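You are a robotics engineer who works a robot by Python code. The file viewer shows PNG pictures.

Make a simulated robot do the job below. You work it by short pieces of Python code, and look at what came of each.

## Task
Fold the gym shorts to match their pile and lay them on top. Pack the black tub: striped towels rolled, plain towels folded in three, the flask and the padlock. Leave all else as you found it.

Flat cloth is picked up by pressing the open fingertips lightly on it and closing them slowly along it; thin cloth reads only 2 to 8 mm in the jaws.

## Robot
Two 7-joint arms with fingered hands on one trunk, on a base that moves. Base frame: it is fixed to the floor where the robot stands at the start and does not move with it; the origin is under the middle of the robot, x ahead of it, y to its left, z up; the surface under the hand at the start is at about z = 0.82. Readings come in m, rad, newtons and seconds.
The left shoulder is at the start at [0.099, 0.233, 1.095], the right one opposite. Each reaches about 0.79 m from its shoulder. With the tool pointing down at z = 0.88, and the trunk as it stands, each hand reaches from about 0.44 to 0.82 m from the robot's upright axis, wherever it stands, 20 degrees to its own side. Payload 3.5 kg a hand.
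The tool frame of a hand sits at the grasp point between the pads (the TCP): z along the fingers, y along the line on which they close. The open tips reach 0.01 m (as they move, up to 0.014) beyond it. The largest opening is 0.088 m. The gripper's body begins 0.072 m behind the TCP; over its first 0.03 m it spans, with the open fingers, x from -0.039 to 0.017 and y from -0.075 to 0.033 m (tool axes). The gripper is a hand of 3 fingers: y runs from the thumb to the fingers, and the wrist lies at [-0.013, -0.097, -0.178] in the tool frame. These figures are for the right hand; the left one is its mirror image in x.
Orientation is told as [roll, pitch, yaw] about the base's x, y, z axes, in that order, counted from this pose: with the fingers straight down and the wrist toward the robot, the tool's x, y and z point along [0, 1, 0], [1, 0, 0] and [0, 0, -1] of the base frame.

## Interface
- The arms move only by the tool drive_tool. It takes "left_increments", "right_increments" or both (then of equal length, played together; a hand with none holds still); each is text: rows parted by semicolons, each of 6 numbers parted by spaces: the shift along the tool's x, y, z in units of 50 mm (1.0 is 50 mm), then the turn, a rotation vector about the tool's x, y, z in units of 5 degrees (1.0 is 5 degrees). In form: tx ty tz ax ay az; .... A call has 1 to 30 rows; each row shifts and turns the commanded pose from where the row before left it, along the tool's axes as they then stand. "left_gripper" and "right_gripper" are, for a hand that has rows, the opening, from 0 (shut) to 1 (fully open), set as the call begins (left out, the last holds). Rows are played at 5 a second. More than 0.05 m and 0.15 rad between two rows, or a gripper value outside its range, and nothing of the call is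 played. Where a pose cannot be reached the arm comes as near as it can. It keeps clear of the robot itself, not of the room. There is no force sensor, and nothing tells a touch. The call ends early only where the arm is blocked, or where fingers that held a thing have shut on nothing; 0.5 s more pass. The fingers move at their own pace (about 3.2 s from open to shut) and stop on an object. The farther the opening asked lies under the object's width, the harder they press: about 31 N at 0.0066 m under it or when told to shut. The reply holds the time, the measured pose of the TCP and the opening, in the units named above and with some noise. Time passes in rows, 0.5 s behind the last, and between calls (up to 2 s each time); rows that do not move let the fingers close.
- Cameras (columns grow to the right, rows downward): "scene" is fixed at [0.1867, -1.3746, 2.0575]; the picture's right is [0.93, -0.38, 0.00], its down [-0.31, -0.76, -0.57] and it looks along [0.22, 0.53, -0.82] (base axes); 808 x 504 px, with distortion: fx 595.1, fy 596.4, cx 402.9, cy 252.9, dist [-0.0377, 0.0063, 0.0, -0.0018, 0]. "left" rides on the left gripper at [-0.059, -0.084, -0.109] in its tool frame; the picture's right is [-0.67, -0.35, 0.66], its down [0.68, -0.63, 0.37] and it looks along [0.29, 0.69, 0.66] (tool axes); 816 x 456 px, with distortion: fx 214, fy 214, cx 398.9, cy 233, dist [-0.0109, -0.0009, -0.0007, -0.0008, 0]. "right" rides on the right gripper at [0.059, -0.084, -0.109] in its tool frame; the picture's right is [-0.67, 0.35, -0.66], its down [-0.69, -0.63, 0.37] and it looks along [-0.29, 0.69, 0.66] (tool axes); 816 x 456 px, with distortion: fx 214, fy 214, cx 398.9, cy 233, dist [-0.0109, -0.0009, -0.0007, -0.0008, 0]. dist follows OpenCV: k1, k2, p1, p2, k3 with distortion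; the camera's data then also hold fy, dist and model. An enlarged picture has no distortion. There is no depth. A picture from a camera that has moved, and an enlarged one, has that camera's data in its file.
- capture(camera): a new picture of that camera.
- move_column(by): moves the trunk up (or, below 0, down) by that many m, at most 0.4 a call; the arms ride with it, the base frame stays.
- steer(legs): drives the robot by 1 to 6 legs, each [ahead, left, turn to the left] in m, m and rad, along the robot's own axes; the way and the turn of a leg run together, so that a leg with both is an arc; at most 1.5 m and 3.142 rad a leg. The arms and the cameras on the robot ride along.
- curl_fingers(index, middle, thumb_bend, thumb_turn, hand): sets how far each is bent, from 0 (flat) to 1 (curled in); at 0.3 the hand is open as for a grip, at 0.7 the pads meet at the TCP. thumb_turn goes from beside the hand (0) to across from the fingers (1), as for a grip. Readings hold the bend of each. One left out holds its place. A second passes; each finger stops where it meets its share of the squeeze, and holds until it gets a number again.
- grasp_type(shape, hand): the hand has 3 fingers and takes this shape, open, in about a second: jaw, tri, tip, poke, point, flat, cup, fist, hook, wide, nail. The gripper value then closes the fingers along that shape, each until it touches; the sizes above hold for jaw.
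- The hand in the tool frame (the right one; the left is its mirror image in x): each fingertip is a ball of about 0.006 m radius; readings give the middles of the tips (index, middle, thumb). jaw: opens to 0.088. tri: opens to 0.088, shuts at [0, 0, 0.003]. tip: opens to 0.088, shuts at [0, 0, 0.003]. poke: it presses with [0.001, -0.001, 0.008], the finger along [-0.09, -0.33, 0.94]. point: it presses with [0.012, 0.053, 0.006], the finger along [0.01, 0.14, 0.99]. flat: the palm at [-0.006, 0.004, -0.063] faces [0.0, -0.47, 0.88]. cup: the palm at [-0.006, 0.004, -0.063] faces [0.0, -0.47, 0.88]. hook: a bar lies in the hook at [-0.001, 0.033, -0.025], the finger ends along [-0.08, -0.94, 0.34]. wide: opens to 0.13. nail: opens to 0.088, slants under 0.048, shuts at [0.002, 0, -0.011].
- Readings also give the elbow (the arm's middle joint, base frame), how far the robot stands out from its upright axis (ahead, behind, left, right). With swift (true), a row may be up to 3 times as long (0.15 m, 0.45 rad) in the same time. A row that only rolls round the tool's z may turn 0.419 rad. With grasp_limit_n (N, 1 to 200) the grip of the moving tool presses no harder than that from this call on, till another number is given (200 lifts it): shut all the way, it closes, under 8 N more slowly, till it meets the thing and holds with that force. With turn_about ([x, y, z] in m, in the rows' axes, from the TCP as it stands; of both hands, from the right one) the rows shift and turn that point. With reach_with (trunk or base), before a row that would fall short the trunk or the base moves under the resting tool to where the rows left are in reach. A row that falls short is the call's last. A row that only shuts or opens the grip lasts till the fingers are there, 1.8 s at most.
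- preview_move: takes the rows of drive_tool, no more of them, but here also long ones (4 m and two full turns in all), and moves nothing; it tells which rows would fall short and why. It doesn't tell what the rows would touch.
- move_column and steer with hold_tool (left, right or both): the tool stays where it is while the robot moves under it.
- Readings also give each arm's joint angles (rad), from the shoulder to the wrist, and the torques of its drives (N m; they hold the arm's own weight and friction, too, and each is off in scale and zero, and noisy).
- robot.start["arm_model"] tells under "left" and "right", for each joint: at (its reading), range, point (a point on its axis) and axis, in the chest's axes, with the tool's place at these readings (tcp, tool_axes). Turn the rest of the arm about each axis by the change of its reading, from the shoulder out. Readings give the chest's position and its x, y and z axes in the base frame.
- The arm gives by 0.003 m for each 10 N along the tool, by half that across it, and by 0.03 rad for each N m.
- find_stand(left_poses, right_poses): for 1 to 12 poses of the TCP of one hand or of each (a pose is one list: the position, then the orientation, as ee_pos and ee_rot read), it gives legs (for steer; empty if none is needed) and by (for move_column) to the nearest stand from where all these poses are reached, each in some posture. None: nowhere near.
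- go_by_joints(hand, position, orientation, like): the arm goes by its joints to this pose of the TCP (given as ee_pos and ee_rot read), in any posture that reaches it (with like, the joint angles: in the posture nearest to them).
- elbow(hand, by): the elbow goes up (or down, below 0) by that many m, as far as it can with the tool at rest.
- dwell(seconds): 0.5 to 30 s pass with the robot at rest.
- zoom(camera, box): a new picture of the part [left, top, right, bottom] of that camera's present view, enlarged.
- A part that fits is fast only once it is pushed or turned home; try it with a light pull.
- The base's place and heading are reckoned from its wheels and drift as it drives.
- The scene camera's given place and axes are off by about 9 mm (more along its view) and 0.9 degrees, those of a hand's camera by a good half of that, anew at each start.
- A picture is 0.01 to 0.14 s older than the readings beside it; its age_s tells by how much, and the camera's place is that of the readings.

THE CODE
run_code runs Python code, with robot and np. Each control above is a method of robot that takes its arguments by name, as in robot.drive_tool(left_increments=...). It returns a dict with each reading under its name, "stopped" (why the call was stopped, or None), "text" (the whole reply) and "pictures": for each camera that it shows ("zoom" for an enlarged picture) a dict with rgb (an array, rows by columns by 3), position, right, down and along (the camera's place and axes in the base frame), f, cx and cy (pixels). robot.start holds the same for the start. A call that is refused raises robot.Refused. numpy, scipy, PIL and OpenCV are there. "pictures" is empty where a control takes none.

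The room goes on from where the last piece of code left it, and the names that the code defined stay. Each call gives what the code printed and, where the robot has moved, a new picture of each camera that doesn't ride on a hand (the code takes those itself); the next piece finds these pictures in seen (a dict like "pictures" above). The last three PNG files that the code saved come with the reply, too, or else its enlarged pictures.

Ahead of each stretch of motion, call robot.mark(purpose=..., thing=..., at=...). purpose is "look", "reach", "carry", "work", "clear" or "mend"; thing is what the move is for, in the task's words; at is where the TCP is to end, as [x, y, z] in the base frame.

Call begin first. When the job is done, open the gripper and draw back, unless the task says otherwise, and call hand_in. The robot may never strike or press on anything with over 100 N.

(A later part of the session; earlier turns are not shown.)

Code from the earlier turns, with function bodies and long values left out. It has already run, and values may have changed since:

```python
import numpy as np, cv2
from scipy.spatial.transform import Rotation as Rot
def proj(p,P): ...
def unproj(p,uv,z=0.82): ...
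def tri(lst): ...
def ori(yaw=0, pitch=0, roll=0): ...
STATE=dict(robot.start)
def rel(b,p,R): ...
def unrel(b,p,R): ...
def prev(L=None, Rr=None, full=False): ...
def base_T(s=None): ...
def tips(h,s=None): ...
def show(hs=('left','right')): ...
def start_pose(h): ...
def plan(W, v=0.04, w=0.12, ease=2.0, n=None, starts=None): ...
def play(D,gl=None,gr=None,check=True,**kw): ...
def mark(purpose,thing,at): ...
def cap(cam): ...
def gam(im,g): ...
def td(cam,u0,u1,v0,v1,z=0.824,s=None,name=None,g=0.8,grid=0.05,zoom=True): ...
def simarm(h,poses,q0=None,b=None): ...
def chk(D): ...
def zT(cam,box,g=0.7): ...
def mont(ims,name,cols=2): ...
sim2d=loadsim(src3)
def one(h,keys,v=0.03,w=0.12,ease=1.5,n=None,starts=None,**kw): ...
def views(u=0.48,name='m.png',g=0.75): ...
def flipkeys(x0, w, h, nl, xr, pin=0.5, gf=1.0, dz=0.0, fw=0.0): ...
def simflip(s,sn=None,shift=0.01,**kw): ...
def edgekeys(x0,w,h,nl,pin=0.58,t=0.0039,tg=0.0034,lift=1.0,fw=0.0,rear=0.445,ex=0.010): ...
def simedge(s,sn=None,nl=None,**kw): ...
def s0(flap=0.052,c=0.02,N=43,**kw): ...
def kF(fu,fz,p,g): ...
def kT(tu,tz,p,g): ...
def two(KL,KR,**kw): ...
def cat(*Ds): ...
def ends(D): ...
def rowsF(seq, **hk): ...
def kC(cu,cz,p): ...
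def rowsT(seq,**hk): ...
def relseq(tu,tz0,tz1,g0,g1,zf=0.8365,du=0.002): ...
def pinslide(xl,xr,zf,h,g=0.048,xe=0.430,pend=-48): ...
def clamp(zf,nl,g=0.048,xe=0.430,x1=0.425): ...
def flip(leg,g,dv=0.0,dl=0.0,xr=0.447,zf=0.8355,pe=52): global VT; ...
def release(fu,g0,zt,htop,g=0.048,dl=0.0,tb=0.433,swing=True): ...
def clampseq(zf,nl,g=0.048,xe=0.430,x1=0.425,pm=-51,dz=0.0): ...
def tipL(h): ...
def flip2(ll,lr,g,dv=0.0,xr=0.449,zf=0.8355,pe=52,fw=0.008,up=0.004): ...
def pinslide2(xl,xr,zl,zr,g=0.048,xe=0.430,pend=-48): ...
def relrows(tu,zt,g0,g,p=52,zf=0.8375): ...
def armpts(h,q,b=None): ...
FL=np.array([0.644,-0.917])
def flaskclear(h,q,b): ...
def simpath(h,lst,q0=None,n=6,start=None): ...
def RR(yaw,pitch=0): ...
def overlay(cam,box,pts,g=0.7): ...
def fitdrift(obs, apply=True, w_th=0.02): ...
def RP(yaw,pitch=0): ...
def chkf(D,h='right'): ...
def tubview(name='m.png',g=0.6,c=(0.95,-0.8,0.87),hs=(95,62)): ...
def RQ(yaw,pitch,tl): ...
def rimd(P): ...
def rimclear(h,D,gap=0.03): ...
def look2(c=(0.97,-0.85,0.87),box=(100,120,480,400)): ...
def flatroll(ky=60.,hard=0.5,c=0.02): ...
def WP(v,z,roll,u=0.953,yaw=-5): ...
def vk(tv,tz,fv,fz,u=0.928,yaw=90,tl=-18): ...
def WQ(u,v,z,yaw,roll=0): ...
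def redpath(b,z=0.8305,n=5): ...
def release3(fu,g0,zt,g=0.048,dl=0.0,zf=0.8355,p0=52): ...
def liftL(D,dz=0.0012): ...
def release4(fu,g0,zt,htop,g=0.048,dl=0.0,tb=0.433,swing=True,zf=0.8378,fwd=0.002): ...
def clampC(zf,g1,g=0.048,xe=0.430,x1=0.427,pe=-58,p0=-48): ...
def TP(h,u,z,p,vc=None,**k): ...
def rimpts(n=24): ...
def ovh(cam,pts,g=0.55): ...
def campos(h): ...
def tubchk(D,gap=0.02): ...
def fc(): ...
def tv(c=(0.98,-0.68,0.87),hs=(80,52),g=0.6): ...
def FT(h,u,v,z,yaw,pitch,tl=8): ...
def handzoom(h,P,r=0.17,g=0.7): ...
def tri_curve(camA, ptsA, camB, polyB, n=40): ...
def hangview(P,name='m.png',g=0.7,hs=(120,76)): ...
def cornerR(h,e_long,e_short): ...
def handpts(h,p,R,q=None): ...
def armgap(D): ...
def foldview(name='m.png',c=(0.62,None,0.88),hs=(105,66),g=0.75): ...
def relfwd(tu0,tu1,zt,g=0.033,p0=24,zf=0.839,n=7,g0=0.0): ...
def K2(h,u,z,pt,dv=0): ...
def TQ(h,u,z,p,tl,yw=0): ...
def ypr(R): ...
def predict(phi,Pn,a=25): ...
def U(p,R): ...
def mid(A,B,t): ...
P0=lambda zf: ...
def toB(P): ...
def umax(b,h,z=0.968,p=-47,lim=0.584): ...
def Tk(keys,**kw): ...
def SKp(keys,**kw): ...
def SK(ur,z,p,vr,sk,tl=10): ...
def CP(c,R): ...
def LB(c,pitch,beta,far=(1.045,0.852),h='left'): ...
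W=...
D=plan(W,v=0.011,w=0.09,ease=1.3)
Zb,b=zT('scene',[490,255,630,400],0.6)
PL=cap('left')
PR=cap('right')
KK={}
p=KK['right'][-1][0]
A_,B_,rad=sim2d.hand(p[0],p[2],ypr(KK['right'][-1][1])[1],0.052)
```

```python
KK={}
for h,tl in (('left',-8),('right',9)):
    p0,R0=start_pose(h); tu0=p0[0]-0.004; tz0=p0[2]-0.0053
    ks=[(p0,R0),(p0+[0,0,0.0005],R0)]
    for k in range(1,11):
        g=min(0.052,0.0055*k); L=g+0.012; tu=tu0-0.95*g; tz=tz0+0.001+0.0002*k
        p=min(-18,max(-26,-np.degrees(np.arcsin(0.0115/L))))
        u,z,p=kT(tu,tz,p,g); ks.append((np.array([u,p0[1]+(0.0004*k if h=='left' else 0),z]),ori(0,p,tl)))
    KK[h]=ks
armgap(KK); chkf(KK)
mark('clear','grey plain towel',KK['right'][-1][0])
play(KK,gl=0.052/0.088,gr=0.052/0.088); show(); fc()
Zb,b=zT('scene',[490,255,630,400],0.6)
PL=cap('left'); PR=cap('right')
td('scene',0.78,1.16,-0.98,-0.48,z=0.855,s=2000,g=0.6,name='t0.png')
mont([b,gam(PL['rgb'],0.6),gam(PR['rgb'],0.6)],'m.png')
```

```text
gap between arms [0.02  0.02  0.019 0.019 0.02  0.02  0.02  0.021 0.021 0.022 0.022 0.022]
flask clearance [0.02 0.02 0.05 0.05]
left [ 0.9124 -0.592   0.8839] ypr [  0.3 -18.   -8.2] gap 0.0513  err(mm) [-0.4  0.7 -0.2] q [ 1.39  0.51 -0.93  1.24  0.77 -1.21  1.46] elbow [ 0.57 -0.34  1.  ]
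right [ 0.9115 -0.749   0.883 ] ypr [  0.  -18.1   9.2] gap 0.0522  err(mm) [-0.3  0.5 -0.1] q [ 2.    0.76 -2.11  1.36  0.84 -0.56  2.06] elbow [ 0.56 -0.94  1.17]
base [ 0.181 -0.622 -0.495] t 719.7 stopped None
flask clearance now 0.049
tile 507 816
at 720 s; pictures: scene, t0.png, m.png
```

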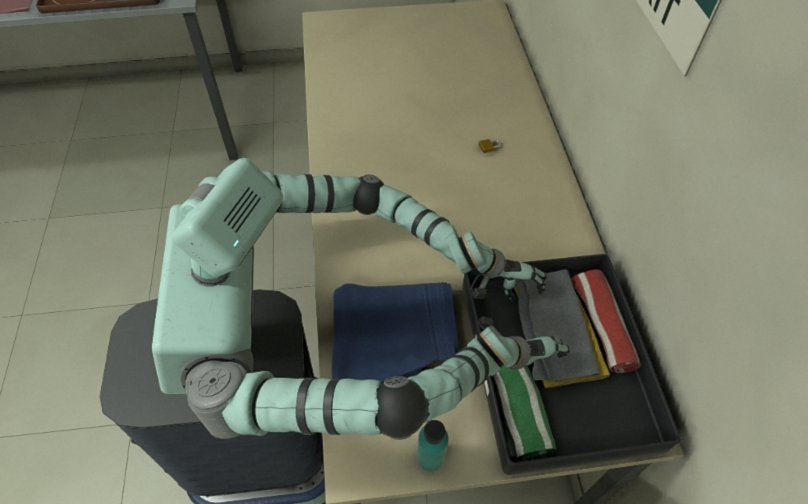

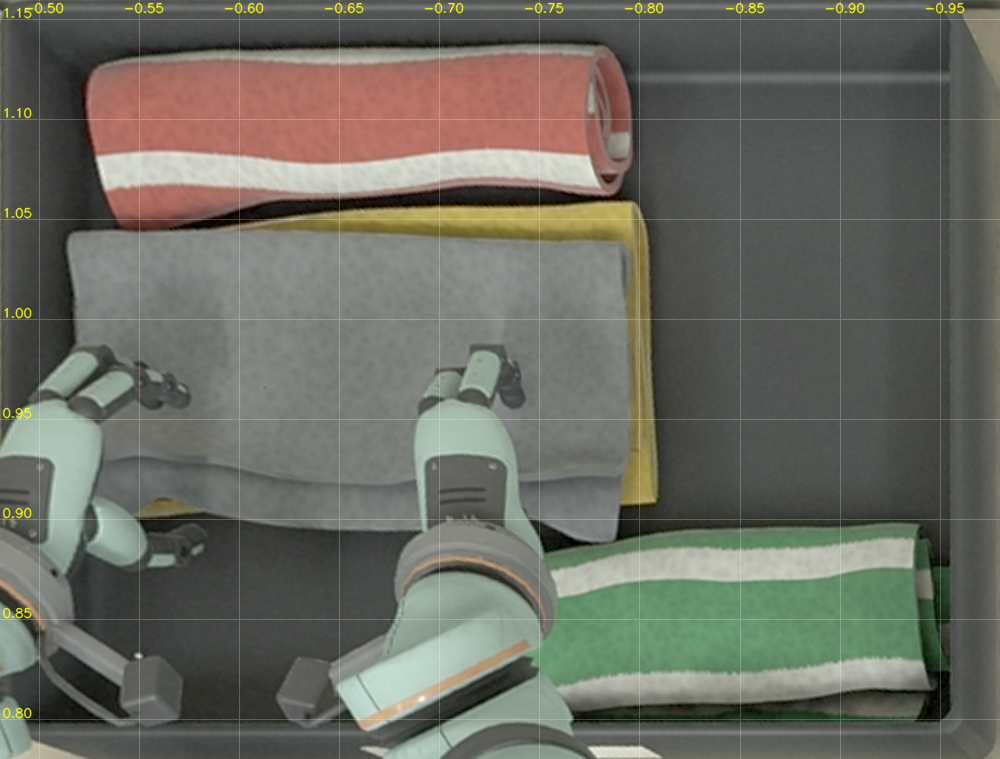

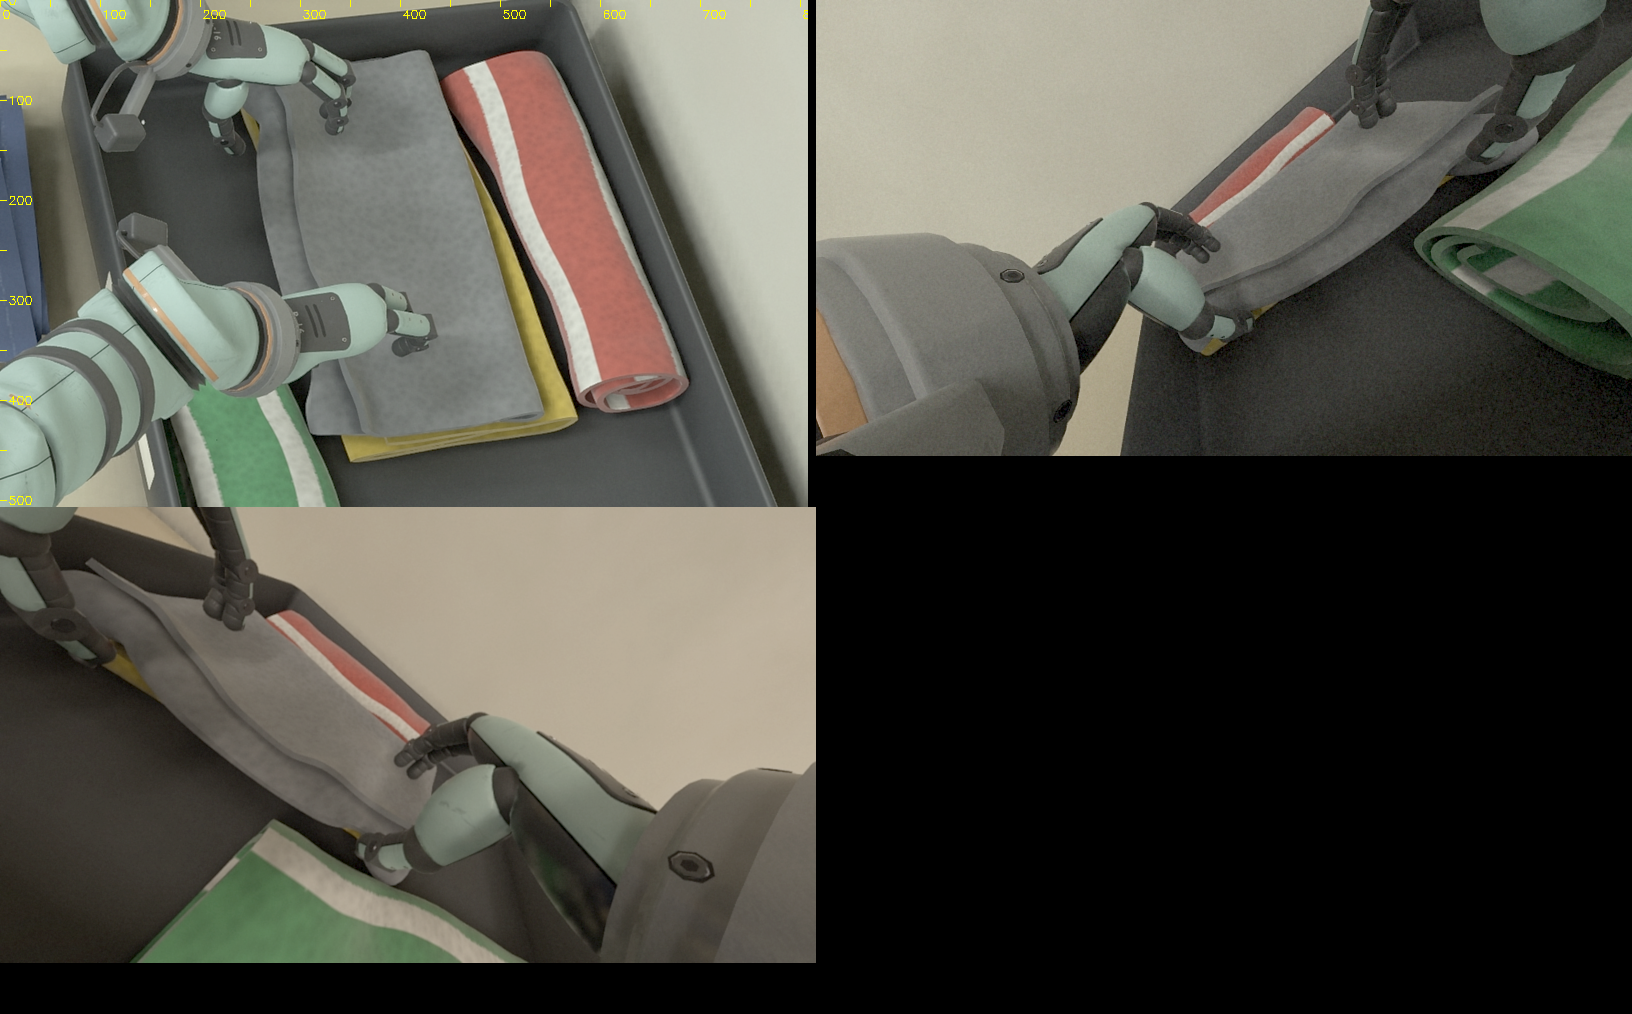

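```python
ZF,a=zT('scene',[400,412,470,476],0.6); ZP,b=zT('scene',[455,125,523,167],0.7)
a=np.ascontiguousarray(a)
th=np.linspace(0,2*np.pi,24)
def circ(c,r,z): return np.c_[c[0]+r*np.cos(th),c[1]+r*np.sin(th),np.full(24,z)]
for r,z in ((0.029,0.82),(0.029,0.95),(0.0195,0.995),(0.0195,0.972)):
    for q in proj(ZF,circ(FL,r,z)): cv2.circle(a,(int(q[0]),int(q[1])),1,(255,0,0),-1)
mont([a,b],'m.png'); print(FL)
Za,a=overlay('scene',[520,325,588,367],tips('right')); Zb,b=overlay('scene',[490,260,558,302],tips('left')); mont([a,b],'m2.png')
```

```text
tile 507 816
[ 0.644 -0.917]
tile 507 816
at 720 s; pictures: m.png, m2.png
```

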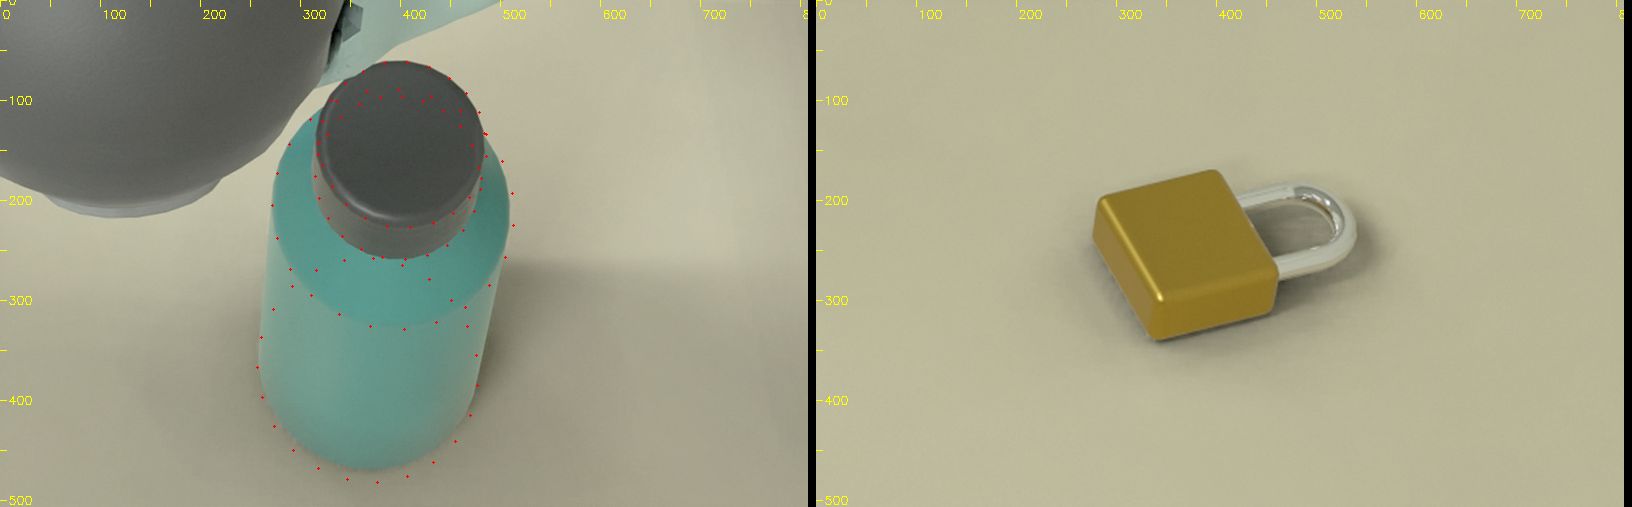

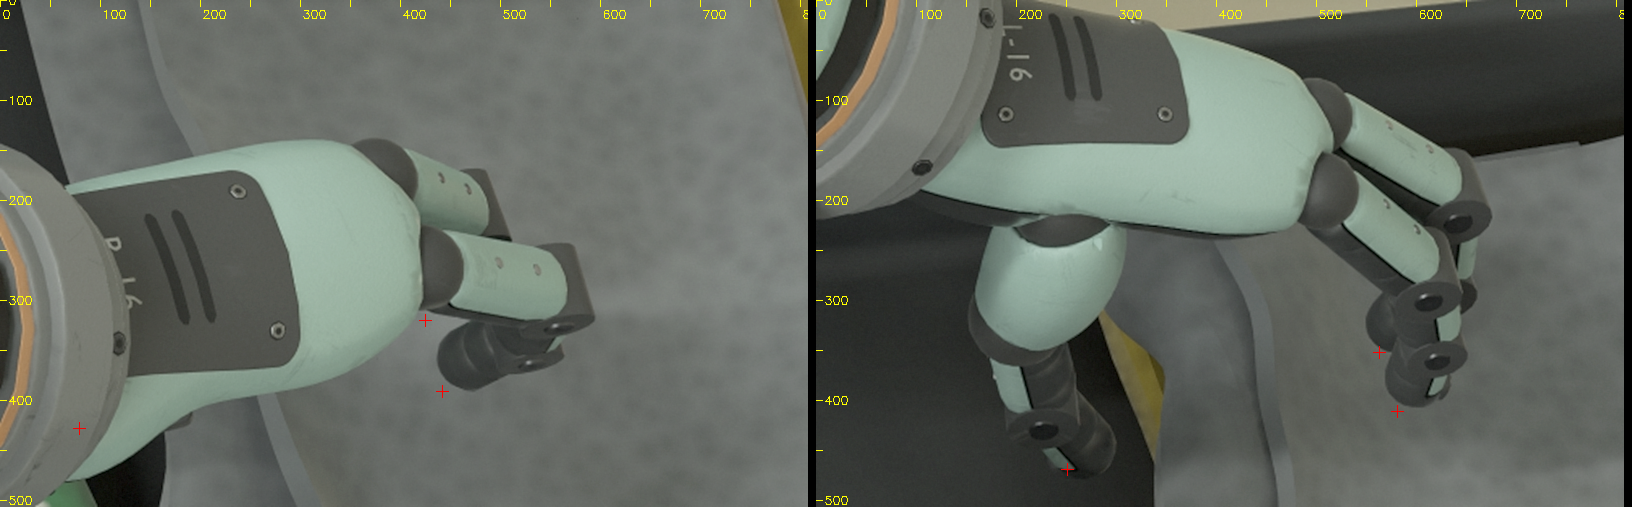

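```python
tl=tips('left'); tr=tips('right')
fitdrift([('rob',Za,(468,362),tr[1]),('rob',Zb,(600,380),tl[0]),('rob',Zb,(272,448),tl[2])],w_th=0.6); show()
def wr(h,P,R): return P+R@np.array([0.013 if h=='left' else -0.013,-0.097,-0.178])
b0=base_T()
for yaw,pit in ((0,0),(-25,0),(-45,0),(20,0)):
    print('yaw',yaw)
    Rf=ori(yaw,pit,0); 
    simpath('right',[(b0,np.array([0.90,-0.76,0.97]),ori(0,-22,8)),(b0,np.array([0.78,-0.85,1.06]),ori(yaw*0.5,-12,4)),(b0,np.array([0.648,-0.915,1.045]),Rf),(b0,np.array([0.644,-0.917,0.985]),Rf),(b0,np.array([0.66,-0.917,1.08]),Rf),(b0,np.array([0.93,-0.885,1.08]),Rf),(b0,np.array([0.93,-0.885,0.99]),Rf)],n=10)
```

```text
drift mm [5.7 5.1] deg 0.02 res mm [-0.2 -0.5 -0.3  1.   0.1  0.4 -0.8  0.3 -0.   0.2]
[-0.0164  0.02    0.024 ] [ 0.1862 -0.6168 -0.4736]
left [ 0.918  -0.5866  0.8839] ypr [  0.3 -18.   -8.2] gap 0.0513  q [ 1.39  0.51 -0.93  1.24  0.77 -1.21  1.46] elbow [ 0.57 -0.34  1.  ]
right [ 0.9172 -0.7436  0.883 ] ypr [  0.  -18.1   9.2] gap 0.0522  q [ 2.    0.76 -2.11  1.36  0.84 -0.56  2.06] elbow [ 0.57 -0.93  1.17]
base [ 0.186 -0.617 -0.474] t 719.7 stopped None
yaw 0
r [ 0.9  -0.76  0.97] [ 2.18  0.89 -2.15  1.53  0.91 -0.62  2.03] err 0.000 elbow [ 0.54 -0.95  1.22] wrist [ 0.74 -0.8   1.1 ] flask 0.06
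r [ 0.78 -0.85  1.06] [ 2.7   1.26 -2.44  1.92  1.54 -0.7   1.47] err 0.000 elbow [ 0.42 -1.03  1.31] wrist [ 0.65 -0.88  1.21] flask 0.10
r [ 0.65 -0.92  1.04] [ 2.94  1.74 -2.48  2.24  1.84 -1.24  1.32] err 0.000 elbow [ 0.34 -1.12  1.24] wrist [ 0.55 -0.93  1.22] flask 0.17
r [ 0.64 -0.92  0.98] [ 2.8   1.75 -2.54  2.32  1.58 -1.1   1.41] err 0.000 elbow [ 0.34 -1.12  1.23] wrist [ 0.55 -0.93  1.16] flask 0.13
r [ 0.66 -0.92  1.08] [ 2.94  1.7  -2.4   2.14  1.97 -1.3   1.25] err 0.000 elbow [ 0.34 -1.11  1.25] wrist [ 0.56 -0.93  1.26] flask 0.14
r [ 0.93 -0.88  1.08] [ 2.18  0.82 -2.04  0.69  2.45 -1.16  0.55] err 0.000 elbow [ 0.55 -0.93  1.23] wrist [ 0.83 -0.9   1.26] flask 0.19
r [ 0.93 -0.88  0.99] [ 2.1   0.86 -2.11  0.9   2.31 -0.89  0.6 ] err 0.000 elbow [ 0.55 -0.95  1.2 ] wrist [ 0.83 -0.9   1.17] flask 0.14
yaw -25
r [ 0.9  -0.76  0.97] [ 2.18  0.89 -2.15  1.53  0.91 -0.62  2.03] err 0.000 elbow [ 0.54 -0.95  1.22] wrist [ 0.74 -0.8   1.1 ] flask 0.06
r [ 0.78 -0.85  1.06] [ 2.68  1.2  -2.38  1.93  1.53 -0.94  1.81] err 0.000 elbow [ 0.43 -1.01  1.31] wrist [ 0.65 -0.85  1.21] flask 0.10
r [ 0.65 -0.92  1.04] [ 2.94  1.55 -2.49  2.26  1.85 -1.43  1.94] err 0.000 elbow [ 0.36 -1.09  1.28] wrist [ 0.55 -0.89  1.22] flask 0.17
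r [ 0.64 -0.92  0.98] [ 2.79  1.54 -2.53  2.35  1.62 -1.33  2.07] err 0.000 elbow [ 0.37 -1.09  1.27] wrist [ 0.55 -0.89  1.16] flask 0.13
r [ 0.66 -0.92  1.08] [ 2.94  1.54 -2.41  2.16  1.97 -1.5   1.86] err 0.000 elbow [ 0.36 -1.08  1.29] wrist [ 0.57 -0.89  1.26] flask 0.14
r [ 0.93 -0.88  1.08] [ 2.2   0.73 -2.07  0.67  2.27 -1.32  1.15] err 0.000 elbow [ 0.56 -0.91  1.23] wrist [ 0.84 -0.86  1.26] flask 0.19
r [ 0.93 -0.88  0.99] [ 2.13  0.77 -2.15  0.88  2.12 -1.09  1.27] err 0.000 elbow [ 0.56 -0.92  1.21] wrist [ 0.84 -0.86  1.17] flask 0.14
yaw -45
r [ 0.9  -0.76  0.97] [ 2.18  0.89 -2.15  1.53  0.91 -0.62  2.03] err 0.000 elbow [ 0.54 -0.95  1.22] wrist [ 0.74 -0.8   1.1 ] flask 0.06
r [ 0.78 -0.85  1.06] [ 2.67  1.13 -2.36  1.92  1.6  -1.11  2.03] err 0.000 elbow [ 0.44 -1.    1.32] wrist [ 0.65 -0.82  1.21] flask 0.10
r [ 0.65 -0.92  1.04] [ 2.94  1.35 -2.54  2.21  2.   -1.54  2.33] err 0.001 elbow [ 0.38 -1.04  1.32] wrist [ 0.57 -0.86  1.22] flask 0.18
r [ 0.64 -0.92  0.98] [ 2.78  1.34 -2.54  2.3   1.8  -1.45  2.47] err 0.000 elbow [ 0.4  -1.05  1.3 ] wrist [ 0.57 -0.86  1.16] flask 0.13
r [ 0.66 -0.92  1.08] [ 2.94  1.37 -2.45  2.11  2.1  -1.64  2.26] err 0.000 elbow [ 0.38 -1.05  1.32] wrist [ 0.58 -0.86  1.26] flask 0.14
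r [ 0.93 -0.88  1.08] [ 2.13  0.53 -2.08  0.32  2.32 -1.6   1.45] err 0.000 elbow [ 0.57 -0.85  1.19] wrist [ 0.85 -0.83  1.26] flask 0.16
r [ 0.93 -0.88  0.99] [ 2.1   0.63 -2.17  0.69  2.19 -1.36  1.63] err 0.000 elbow [ 0.57 -0.89  1.19] wrist [ 0.85 -0.83  1.17] flask 0.14
yaw 20
r [ 0.9  -0.76  0.97] [ 2.18  0.89 -2.15  1.53  0.91 -0.62  2.03] err 0.000 elbow [ 0.54 -0.95  1.22] wrist [ 0.74 -0.8   1.1 ] flask 0.06
r [ 0.78 -0.85  1.06] [ 2.74  1.26 -2.54  1.88  1.71 -0.48  1.08] err 0.000 elbow [ 0.42 -1.03  1.31] wrist [ 0.65 -0.9   1.21] flask 0.10
r [ 0.65 -0.92  1.04] [ 2.94  1.81 -2.49  2.16  2.   -1.1   0.75] err 0.000 elbow [ 0.33 -1.13  1.22] wrist [ 0.56 -0.96  1.22] flask 0.17
r [ 0.64 -0.92  0.98] [ 2.79  1.83 -2.54  2.25  1.77 -0.93  0.79] err 0.000 elbow [ 0.33 -1.13  1.21] wrist [ 0.56 -0.96  1.16] flask 0.13
r [ 0.66 -0.92  1.08] [ 2.94  1.75 -2.42  2.06  2.13 -1.16  0.7 ] err 0.000 elbow [ 0.33 -1.12  1.24] wrist [ 0.57 -0.96  1.26] flask 0.14
r [ 0.93 -0.88  1.08] [ 2.11  0.77 -2.    0.46  2.8  -1.27  0.02] err 0.000 elbow [ 0.56 -0.92  1.2 ] wrist [ 0.84 -0.93  1.26] flask 0.16
r [ 0.93 -0.88  0.99] [ 2.04  0.85 -2.06  0.75  2.68 -0.95 -0.01] err 0.000 elbow [ 0.56 -0.95  1.19] wrist [ 0.84 -0.93  1.17] flask 0.13
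at 720 s; pictures: none, as the robot has not moved
```

```python
bot=unproj(ZP,[(338,341),(457,313),(277,241)],0.82); print(bot.round(4))
for zt in (0.838,0.84,0.842): print(zt,unproj(ZP,[(345,298),(463,267),(282,197),(402,168)],zt).round(4).tolist())
print(unproj(ZP,[(538,225)],0.83).round(3))
Rf=ori(0,-3,0)
Pf=np.array([FL[0],FL[1]+0.0015,0.985])
W={'right':[((0.912,-0.745,0.95),ori(0,-21,8)),((0.80,-0.83,1.05),ori(0,-14,4)),((0.68,-0.905,1.058),ori(0,-5,1)),(Pf+[0,0,0.045],Rf)],
   'left':[((0.913,-0.582,0.95),ori(2,-19,-8)),((0.90,-0.47,1.0),ori(12,-18,-5)),((0.90,-0.32,0.99),ori(25,-16,-2)),((0.905,-0.24,0.97),ori(30,-15,0))]}
D=plan(W,v=[0.025,0.04,0.04,0.028],ease=1.8); chk(D); chkf(D); armgap(D)
print(prev(None,D['right']+[(Pf,Rf),(Pf+[0.01,0,0.095],Rf),(np.array([0.93,-0.885,1.08]),Rf),(np.array([0.93,-0.885,0.99]),Rf)]))
```

```text
[[ 0.9309 -0.0671  0.82  ]
 [ 0.9622 -0.061   0.82  ]
 [ 0.9228 -0.031   0.82  ]]
0.838 [[0.9298, -0.0703, 0.838], [0.9608, -0.0632, 0.838], [0.9214, -0.034, 0.838], [0.9531, -0.0274, 0.838]]
0.84 [[0.9292, -0.0723, 0.84], [0.9601, -0.0652, 0.84], [0.9208, -0.036, 0.84], [0.9525, -0.0295, 0.84]]
0.842 [[0.9285, -0.0742, 0.842], [0.9594, -0.0671, 0.842], [0.9202, -0.0381, 0.842], [0.9518, -0.0315, 0.842]]
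[[ 0.985 -0.043  0.83 ]]
right n 16 ikerr 0.011 low elbow [ 0.57 -0.93  1.17] low wrist [ 0.77 -0.78  1.02] low cam [ 0.8  -0.7   0.97] end q [ 2.92  1.8  -2.5   2.31  1.7  -1.22  1.38] end elbow [ 0.33 -1.12  1.22]
left n 16 ikerr 0.000 low elbow [ 0.58 -0.34  1.  ] low wrist [ 0.77 -0.55  1.03] low cam [ 0.8  -0.63  0.98] end q [ 1.3   1.05 -0.71  1.33  1.05 -1.57  1.48] end elbow [ 0.52 -0.19  1.05]
every row is in reach
flask clearance [0.06 0.1  0.15 0.17 0.18 0.17]
gap between arms [0.022 0.022 0.022 0.023 0.046 0.093 0.151 0.208 0.265 0.332 0.397 0.44  0.474 0.502 0.521 0.526]
every row is in reach
at 720 s; pictures: scene
```

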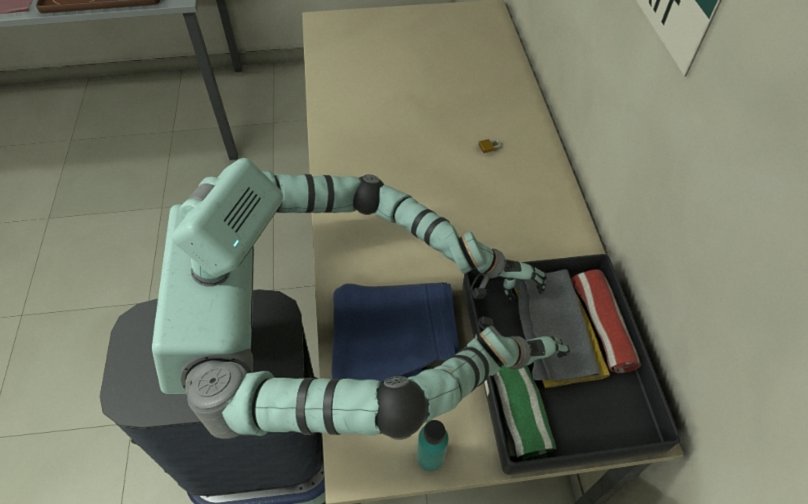

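```python
B3=(0.157,-0.31,-28)
def PLk(c,yaw,tilt):
    # left hand, closing axis at 'yaw', leaning about that axis so the wrist comes toward the robot
    R=ori(yaw,0,0); y=R[:,1]; a=Rot.from_rotvec(y*np.radians(tilt)).as_matrix()@R; b=Rot.from_rotvec(-y*np.radians(tilt)).as_matrix()@R
    return np.array(c,float),(a if a[0,2]>b[0,2] else b)
Pp,Rp=PLk((0.9435,-0.047,0.833),-78,15); print(ypr(Rp))
pre=unrel(b0,*rel(B3,np.array([0.915,-0.085,0.965]),Rp)); print(pre[0].round(3),ypr(pre[1]))
W={'right':[((0.912,-0.745,0.95),ori(0,-21,8)),((0.80,-0.83,1.045),ori(0,-14,4)),((0.68,-0.905,1.052),ori(0,-5,1)),(Pf+[0,0,0.045],Rf)],
   'left':[((0.913,-0.582,0.95),ori(0,-19,-8)),((0.865,-0.43,0.995),ori(-14,-15,0)),((0.79,-0.19,0.985),ori(-38,-6,10)),pre]}
D=plan(W,v=[0.025,0.042,0.045,0.032],ease=1.8); chk(D); chkf(D); armgap(D)
qL=simarm('left',D['left'])[-1][0]
simpath('left',[(B3,*unrel(B3,*rel(b0,*pre))),(B3,Pp+[0,0,0.05],Rp),(B3,Pp,Rp),(B3,Pp+[-0.02,-0.02,0.11],Rp),(B3,*PLk((0.85,-0.59,0.95),-80,15)),(B3,*PLk((0.848,-0.59,0.84),-80,15))],q0=qL,start=(b0,*pre),n=8)
```

```text
[-78.   0.  15.]
[ 0.754 -0.067  0.965] [-50.5   0.   15. ]
right n 19 ikerr 0.000 low elbow [ 0.57 -0.93  1.17] low wrist [ 0.77 -0.78  1.02] low cam [ 0.8  -0.7   0.97] end q [ 2.93  1.79 -2.51  2.31  1.7  -1.22  1.38] end elbow [ 0.33 -1.12  1.22]
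left n 19 ikerr 0.000 low elbow [ 0.58 -0.34  1.  ] low wrist [ 0.77 -0.55  1.03] low cam [ 0.8  -0.63  0.98] end q [ 0.89  1.5  -0.39  1.06  2.37 -1.52 -0.77] end elbow [ 0.4  -0.1   1.08]
every row is in reach
flask clearance [0.06 0.1  0.14 0.16 0.18 0.18 0.17]
gap between arms [0.023 0.023 0.025 0.03  0.069 0.136 0.213 0.279 0.339 0.402 0.464 0.523 0.577 0.621 0.659 0.695 0.701 0.699 0.698]
l [ 0.92 -0.08  0.96] [ 0.89  1.5  -0.39  1.06  2.37 -1.52 -0.77] err 0.000 elbow [0.58 0.05 1.08] wrist [0.86 0.   1.14] flask 0.75
l [ 0.94 -0.05  0.88] [ 0.93  1.32 -0.4   0.7   2.32 -1.54 -1.06] err 0.000 elbow [0.6  0.02 1.05] wrist [0.89 0.04 1.06] flask 0.75
l [ 0.94 -0.05  0.83] [ 0.89  1.25 -0.39  0.64  2.29 -1.46 -1.17] err 0.000 elbow [0.61 0.01 1.02] wrist [0.89 0.04 1.01] flask 0.75
l [ 0.92 -0.07  0.94] [ 0.88  1.46 -0.38  0.97  2.37 -1.53 -0.86] err 0.000 elbow [0.59 0.04 1.07] wrist [0.87 0.02 1.12] flask 0.75
l [ 0.85 -0.59  0.95] [ 1.65  0.51 -0.86  0.78  1.6  -1.28 -0.09] err 0.000 elbow [ 0.63 -0.27  1.08] wrist [ 0.8  -0.5   1.13] flask 0.39
l [ 0.85 -0.59  0.84] [ 1.49  0.44 -0.91  0.75  1.48 -1.05 -0.19] err 0.000 elbow [ 0.63 -0.27  1.02] wrist [ 0.8  -0.5   1.02] flask 0.37
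at 720 s; pictures: scene
```

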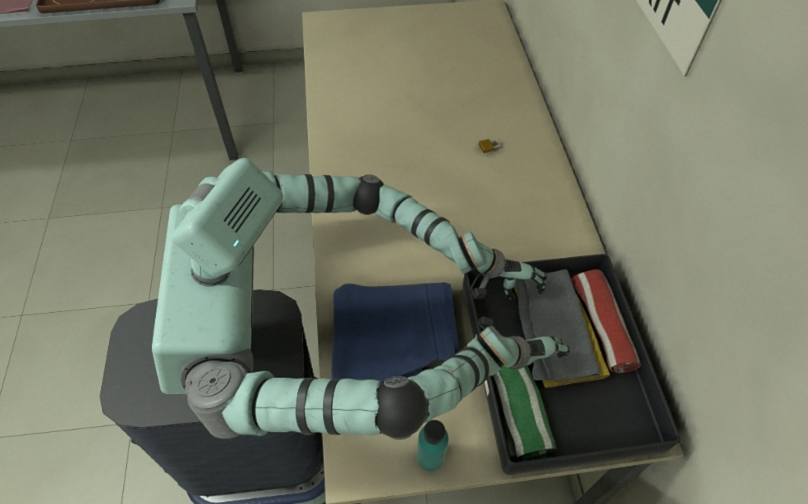

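```python
mark('reach','flask',Pf)
play(D,gl=0.058/0.088,gr=0.06/0.088); show()
Za,a=overlay('scene',[385,385,485,475],tips('right'))
PR,b=ovh('right',np.r_[circ(FL,0.0195,0.995),circ(FL,0.029,0.95)],0.6)
td('scene',0.78,1.16,-0.98,-0.48,z=0.855,s=2000,g=0.6,name='t0.png')
mont([a,b],'m.png')
```

```text
left [ 0.756  -0.0672  0.9665] ypr [-50.5  -0.1  15.1] gap 0.0551  err(mm) [ 1.6 -0.3  1.5] q [ 0.89  1.49 -0.35  1.06  2.35 -1.55 -0.75] elbow [ 0.4  -0.1   1.08]
right [ 0.6442 -0.9141  1.0317] ypr [ 0.2 -3.1 -0.4] gap 0.0603  err(mm) [0.2 1.4 1.7] q [ 2.55  1.83 -2.05  2.34  1.74 -1.31  1.4 ] elbow [ 0.33 -1.13  1.21]
base [ 0.186 -0.617 -0.474] t 724.7 stopped None
tile 507 816
at 725 s; pictures: scene, t0.png, m.png
```

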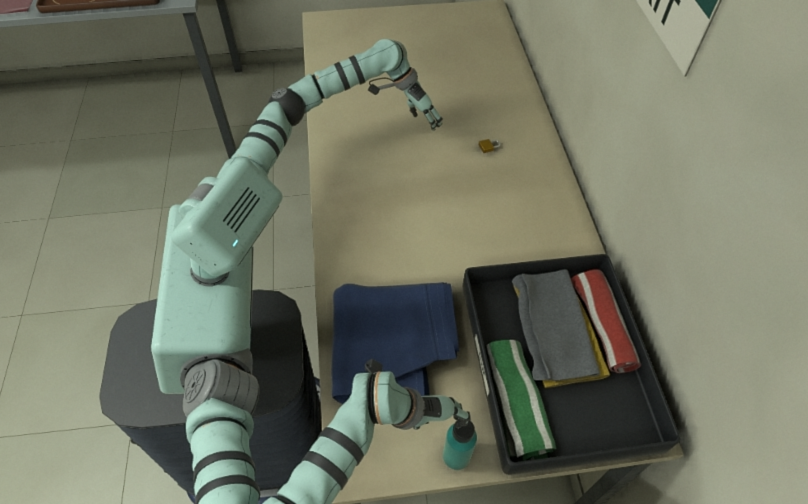

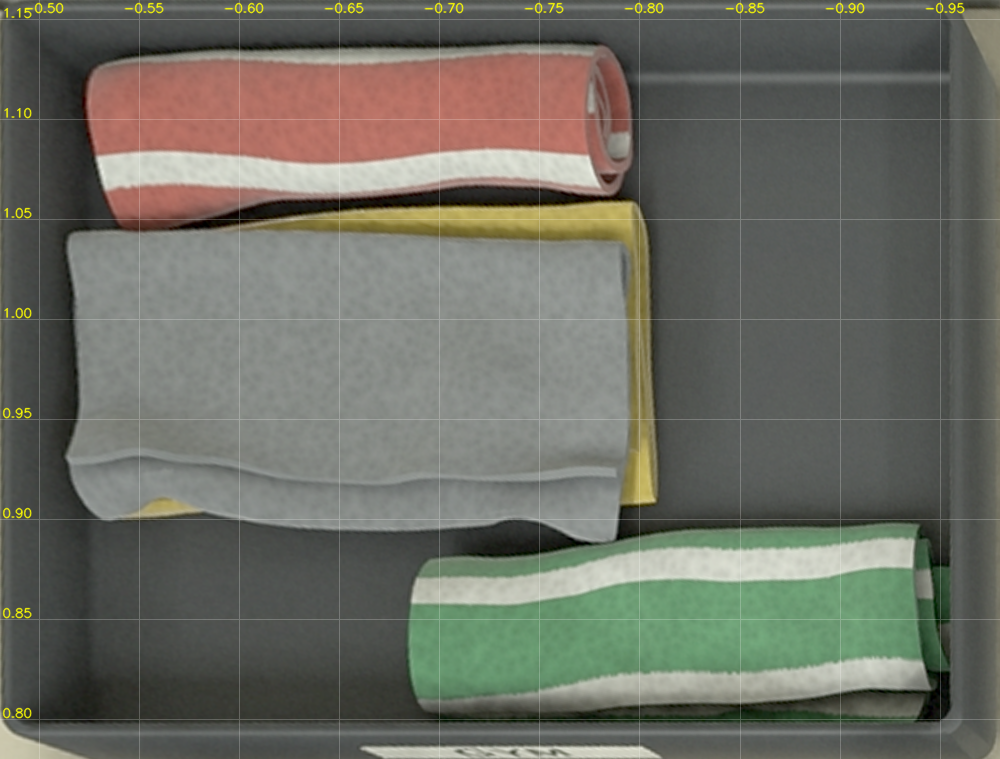

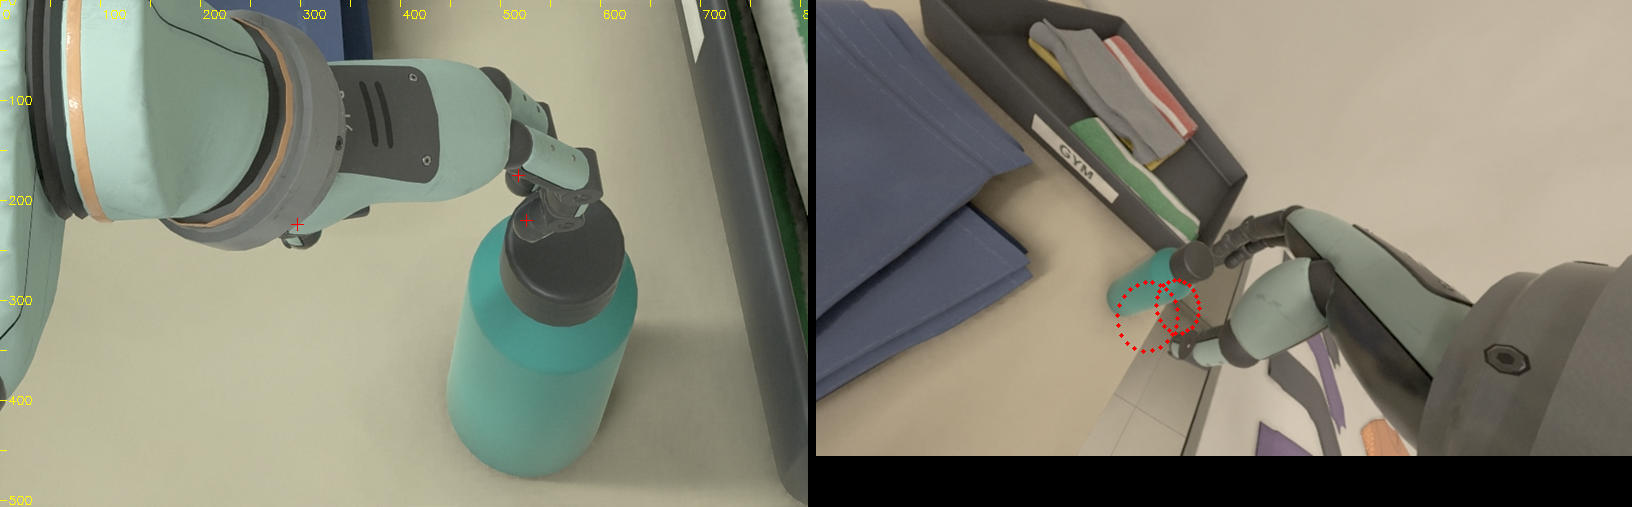

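```python
ZF,a=zT('scene',[425,410,497,476],0.6); ZRf,b=zT('right',[270,215,440,335],0.6)
mont([a,b],'m.png')
print({k:STATE[k] for k in STATE if 'torque' in k}); print(STATE['text'][-600:] if 'text' in STATE else '')
```

```text
tile 507 816
{'left_joint torques': [8.89, 12.32, 4.76, 0.84, 0.23, 0.31, 0.04], 'right_joint torques': [5.92, -3.76, 4.75, -2.44, -0.33, 0.18, 0.16]}
26], [0.0002, -0.0357, 0.0025]]
right_joint angles: [2.546, 1.833, -2.054, 2.335, 1.744, -1.312, 1.401]
right_joint torques: [5.92, -3.76, 4.75, -2.44, -0.33, 0.18, 0.16]
right_elbow: [0.01, -1.203, 1.208]
left joints allow a turn about the tool's z of: [0.698, -2.618]
right joints allow a turn about the tool's z of: [1.396, -1.396]
trunk travel left (down, up): [-0.165, 0.29]
robot x, y, heading: [0.0149, -0.6681, -0.294]
stands out: [0.61, 0.26, 0.66, 0.58]
chest position: [0.0528, -0.6827, 1.0833]
chest axes: [[0.9329, -0.2827, -0.2232], [0.2899, 0.9571, -0.0006], [0.2137, -0.0642, 0.9748]]
at 725 s; pictures: m.png
```

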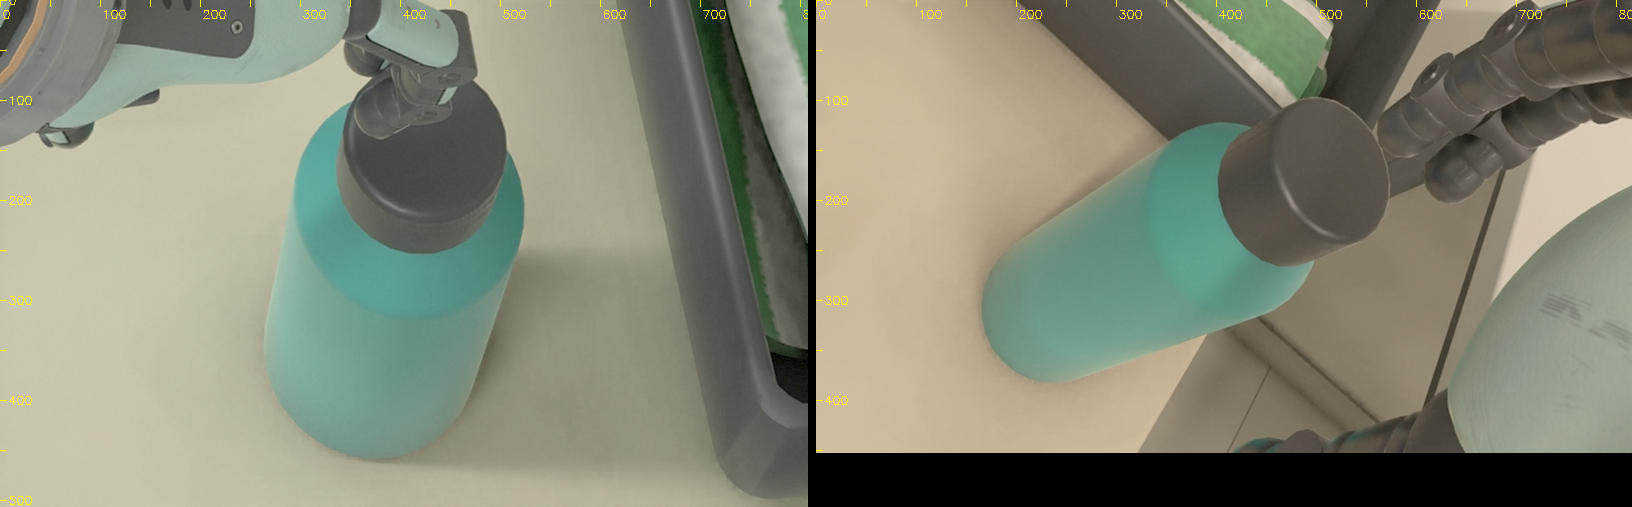

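```python
print(tri([(ZF,(425,147)),(ZRf,(511,171))]))
print(unproj(ZF,(425,147),0.995).round(4),unproj(ZRf,(511,171),0.995).round(4))
FL=unproj(ZF,(425,147),0.995)[0][:2]
a=np.ascontiguousarray(gam(ZF['rgb'],0.6)); b=np.ascontiguousarray(gam(ZRf['rgb'],0.6))
for Z,im in ((ZF,a),(ZRf,b)):
    for r,z in ((0.028,0.82),(0.029,0.95),(0.0195,0.995),(0.0195,0.972)):
        for q in proj(Z,circ(FL,r,z)): cv2.circle(im,(int(q[0]),int(q[1])),1,(255,0,0),-1)
ZP2,c=zT('scene',[455,125,523,167],0.7); print('padlock change',np.abs(ZP2['rgb'].astype(int)-ZP['rgb']).mean())
mont([a,b,c],'m.png')
```

```text
(array([ 0.6985, -0.9181,  0.9847]), [0.0002, 0.0002])
[[ 0.6968 -0.9216  0.995 ]] [[ 0.6897 -0.9135  0.995 ]]
padlock change 7.1343794142727885
tile 507 816
at 725 s; pictures: m.png
```

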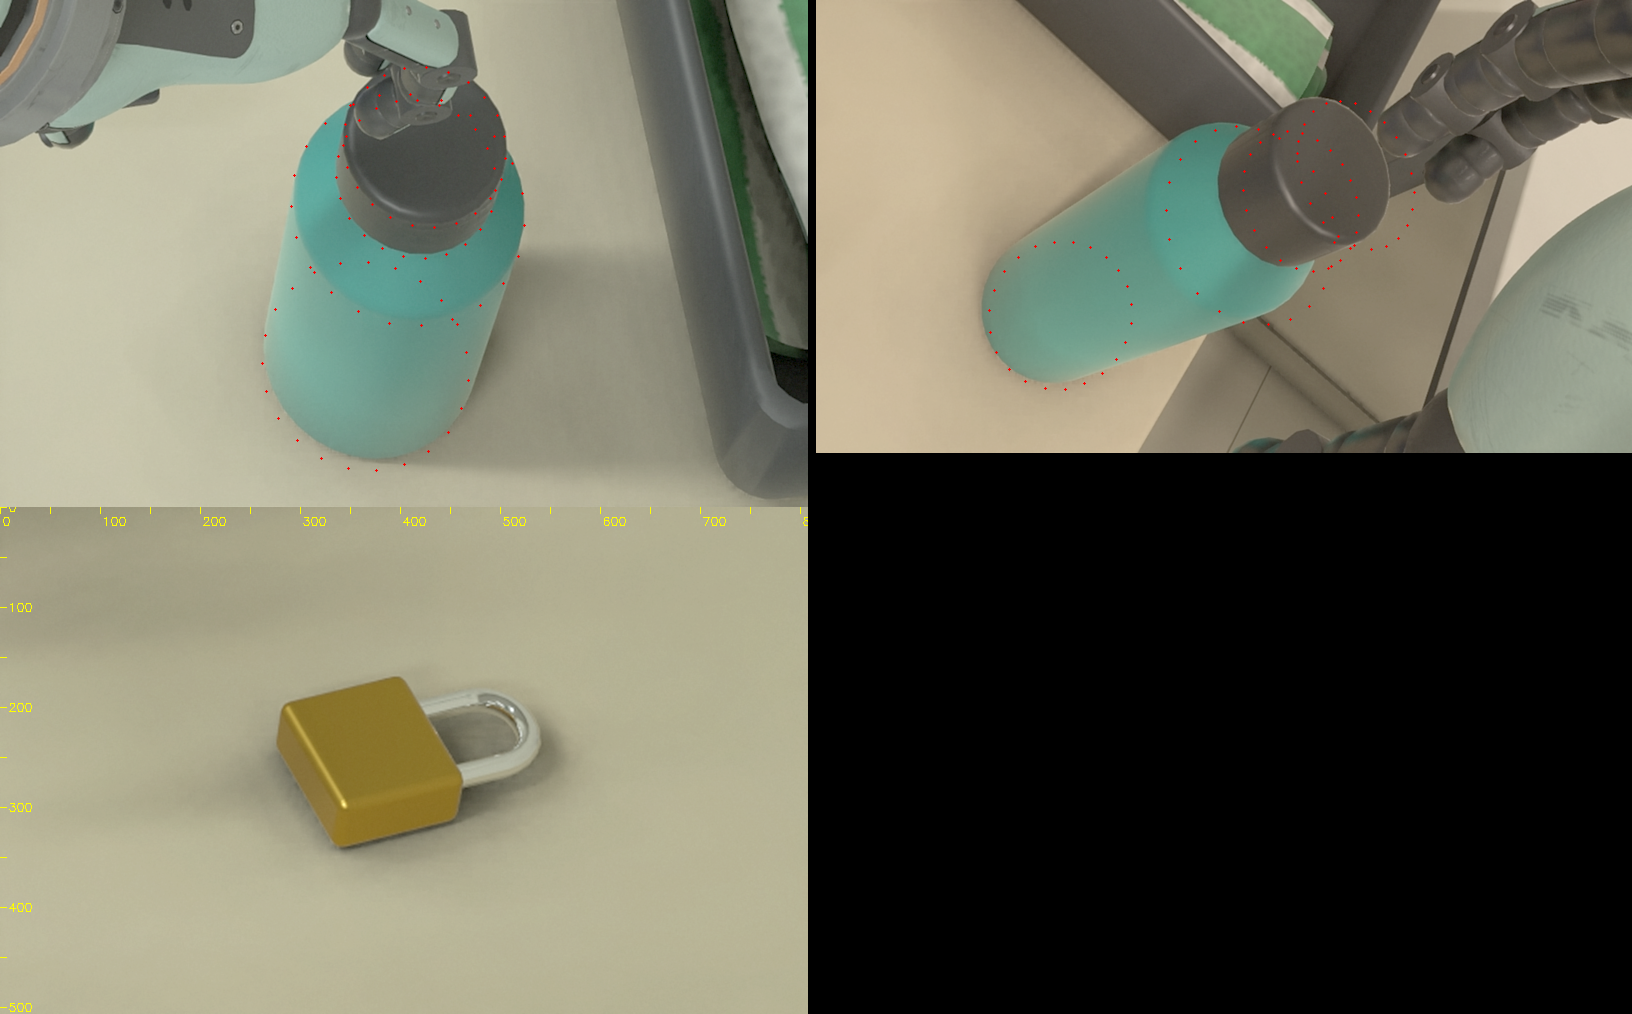

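```python
FL=np.array([0.6985,-0.918])
a=np.ascontiguousarray(gam(ZF['rgb'],0.6)); b=np.ascontiguousarray(gam(ZRf['rgb'],0.6))
for Z,im in ((ZF,a),(ZRf,b)):
    for r,z in ((0.0285,0.82),(0.029,0.942),(0.0195,0.985),(0.0195,0.963)):
        for q in proj(Z,circ(FL,r,z)): cv2.circle(im,(int(q[0]),int(q[1])),1,(255,0,0),-1)
mont([a,b],'m.png')
```

```text
tile 507 816
at 725 s; pictures: m.png
```

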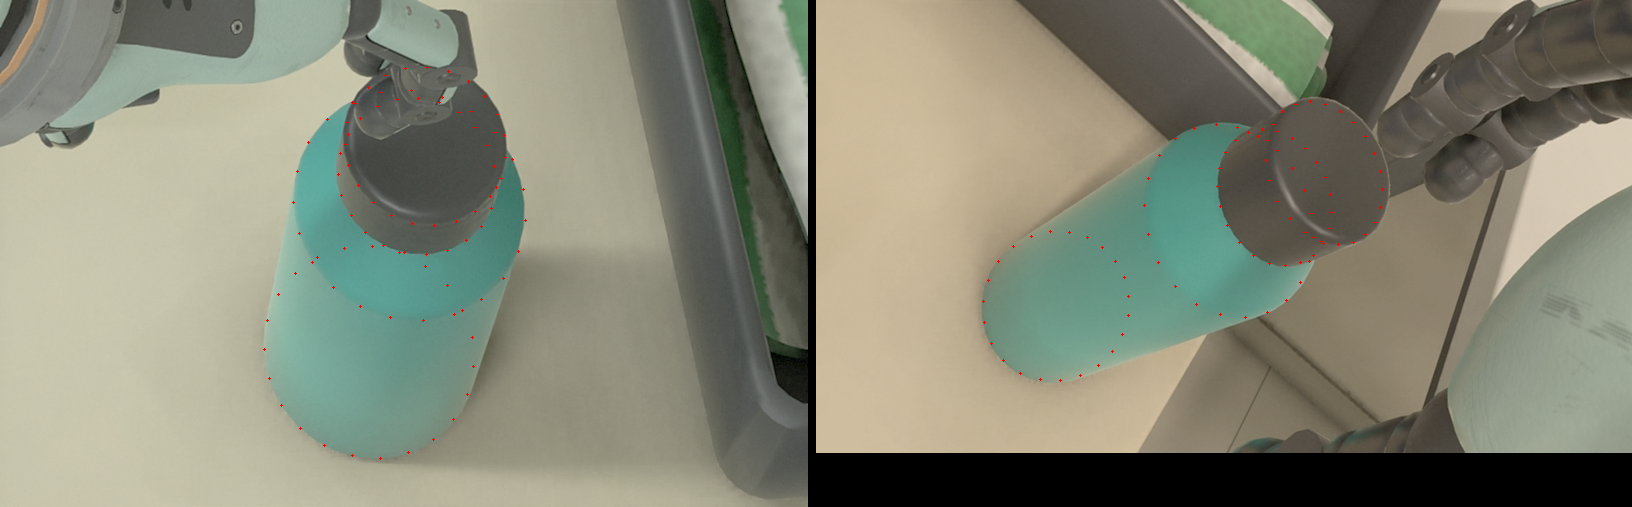

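```python
Rf=ori(0,-1,0); Pf=np.array([FL[0],FL[1]+0.0012,0.974])
D=plan({'right':[(Pf+[-0.012,0,0.047],Rf),(Pf+[0,0,0.027],Rf),(Pf,Rf)]},v=[0.022,0.016,0.012],ease=1.3); chk(D)
mark('reach','flask',Pf)
play(D); show(('right',))
Za,a=overlay('scene',[420,400,500,476],tips('right'))
ZRf,b=overlay('right',[300,205,470,375],np.r_[circ(FL,0.0195,0.985)[::2]],0.6)
mont([a,b],'m.png')
```

```text
right n 7 ikerr 0.000 low elbow [ 0.34 -1.13  1.21] low wrist [ 0.6  -0.93  1.15] low cam [ 0.61 -0.86  1.08] end q [ 2.35  1.64 -2.12  2.15  1.55 -1.03  1.37] end elbow [ 0.39 -1.11  1.22]
every row is in reach
right [ 0.6983 -0.9162  0.9757] ypr [-0.4 -0.8 -0.2] gap 0.0603  err(mm) [-0.2  0.6  1.7] q [ 2.38  1.64 -2.13  2.16  1.56 -1.06  1.38] elbow [ 0.38 -1.11  1.22]
base [ 0.186 -0.617 -0.474] t 726.5 stopped None
tile 507 816
at 726 s; pictures: scene, m.png
```

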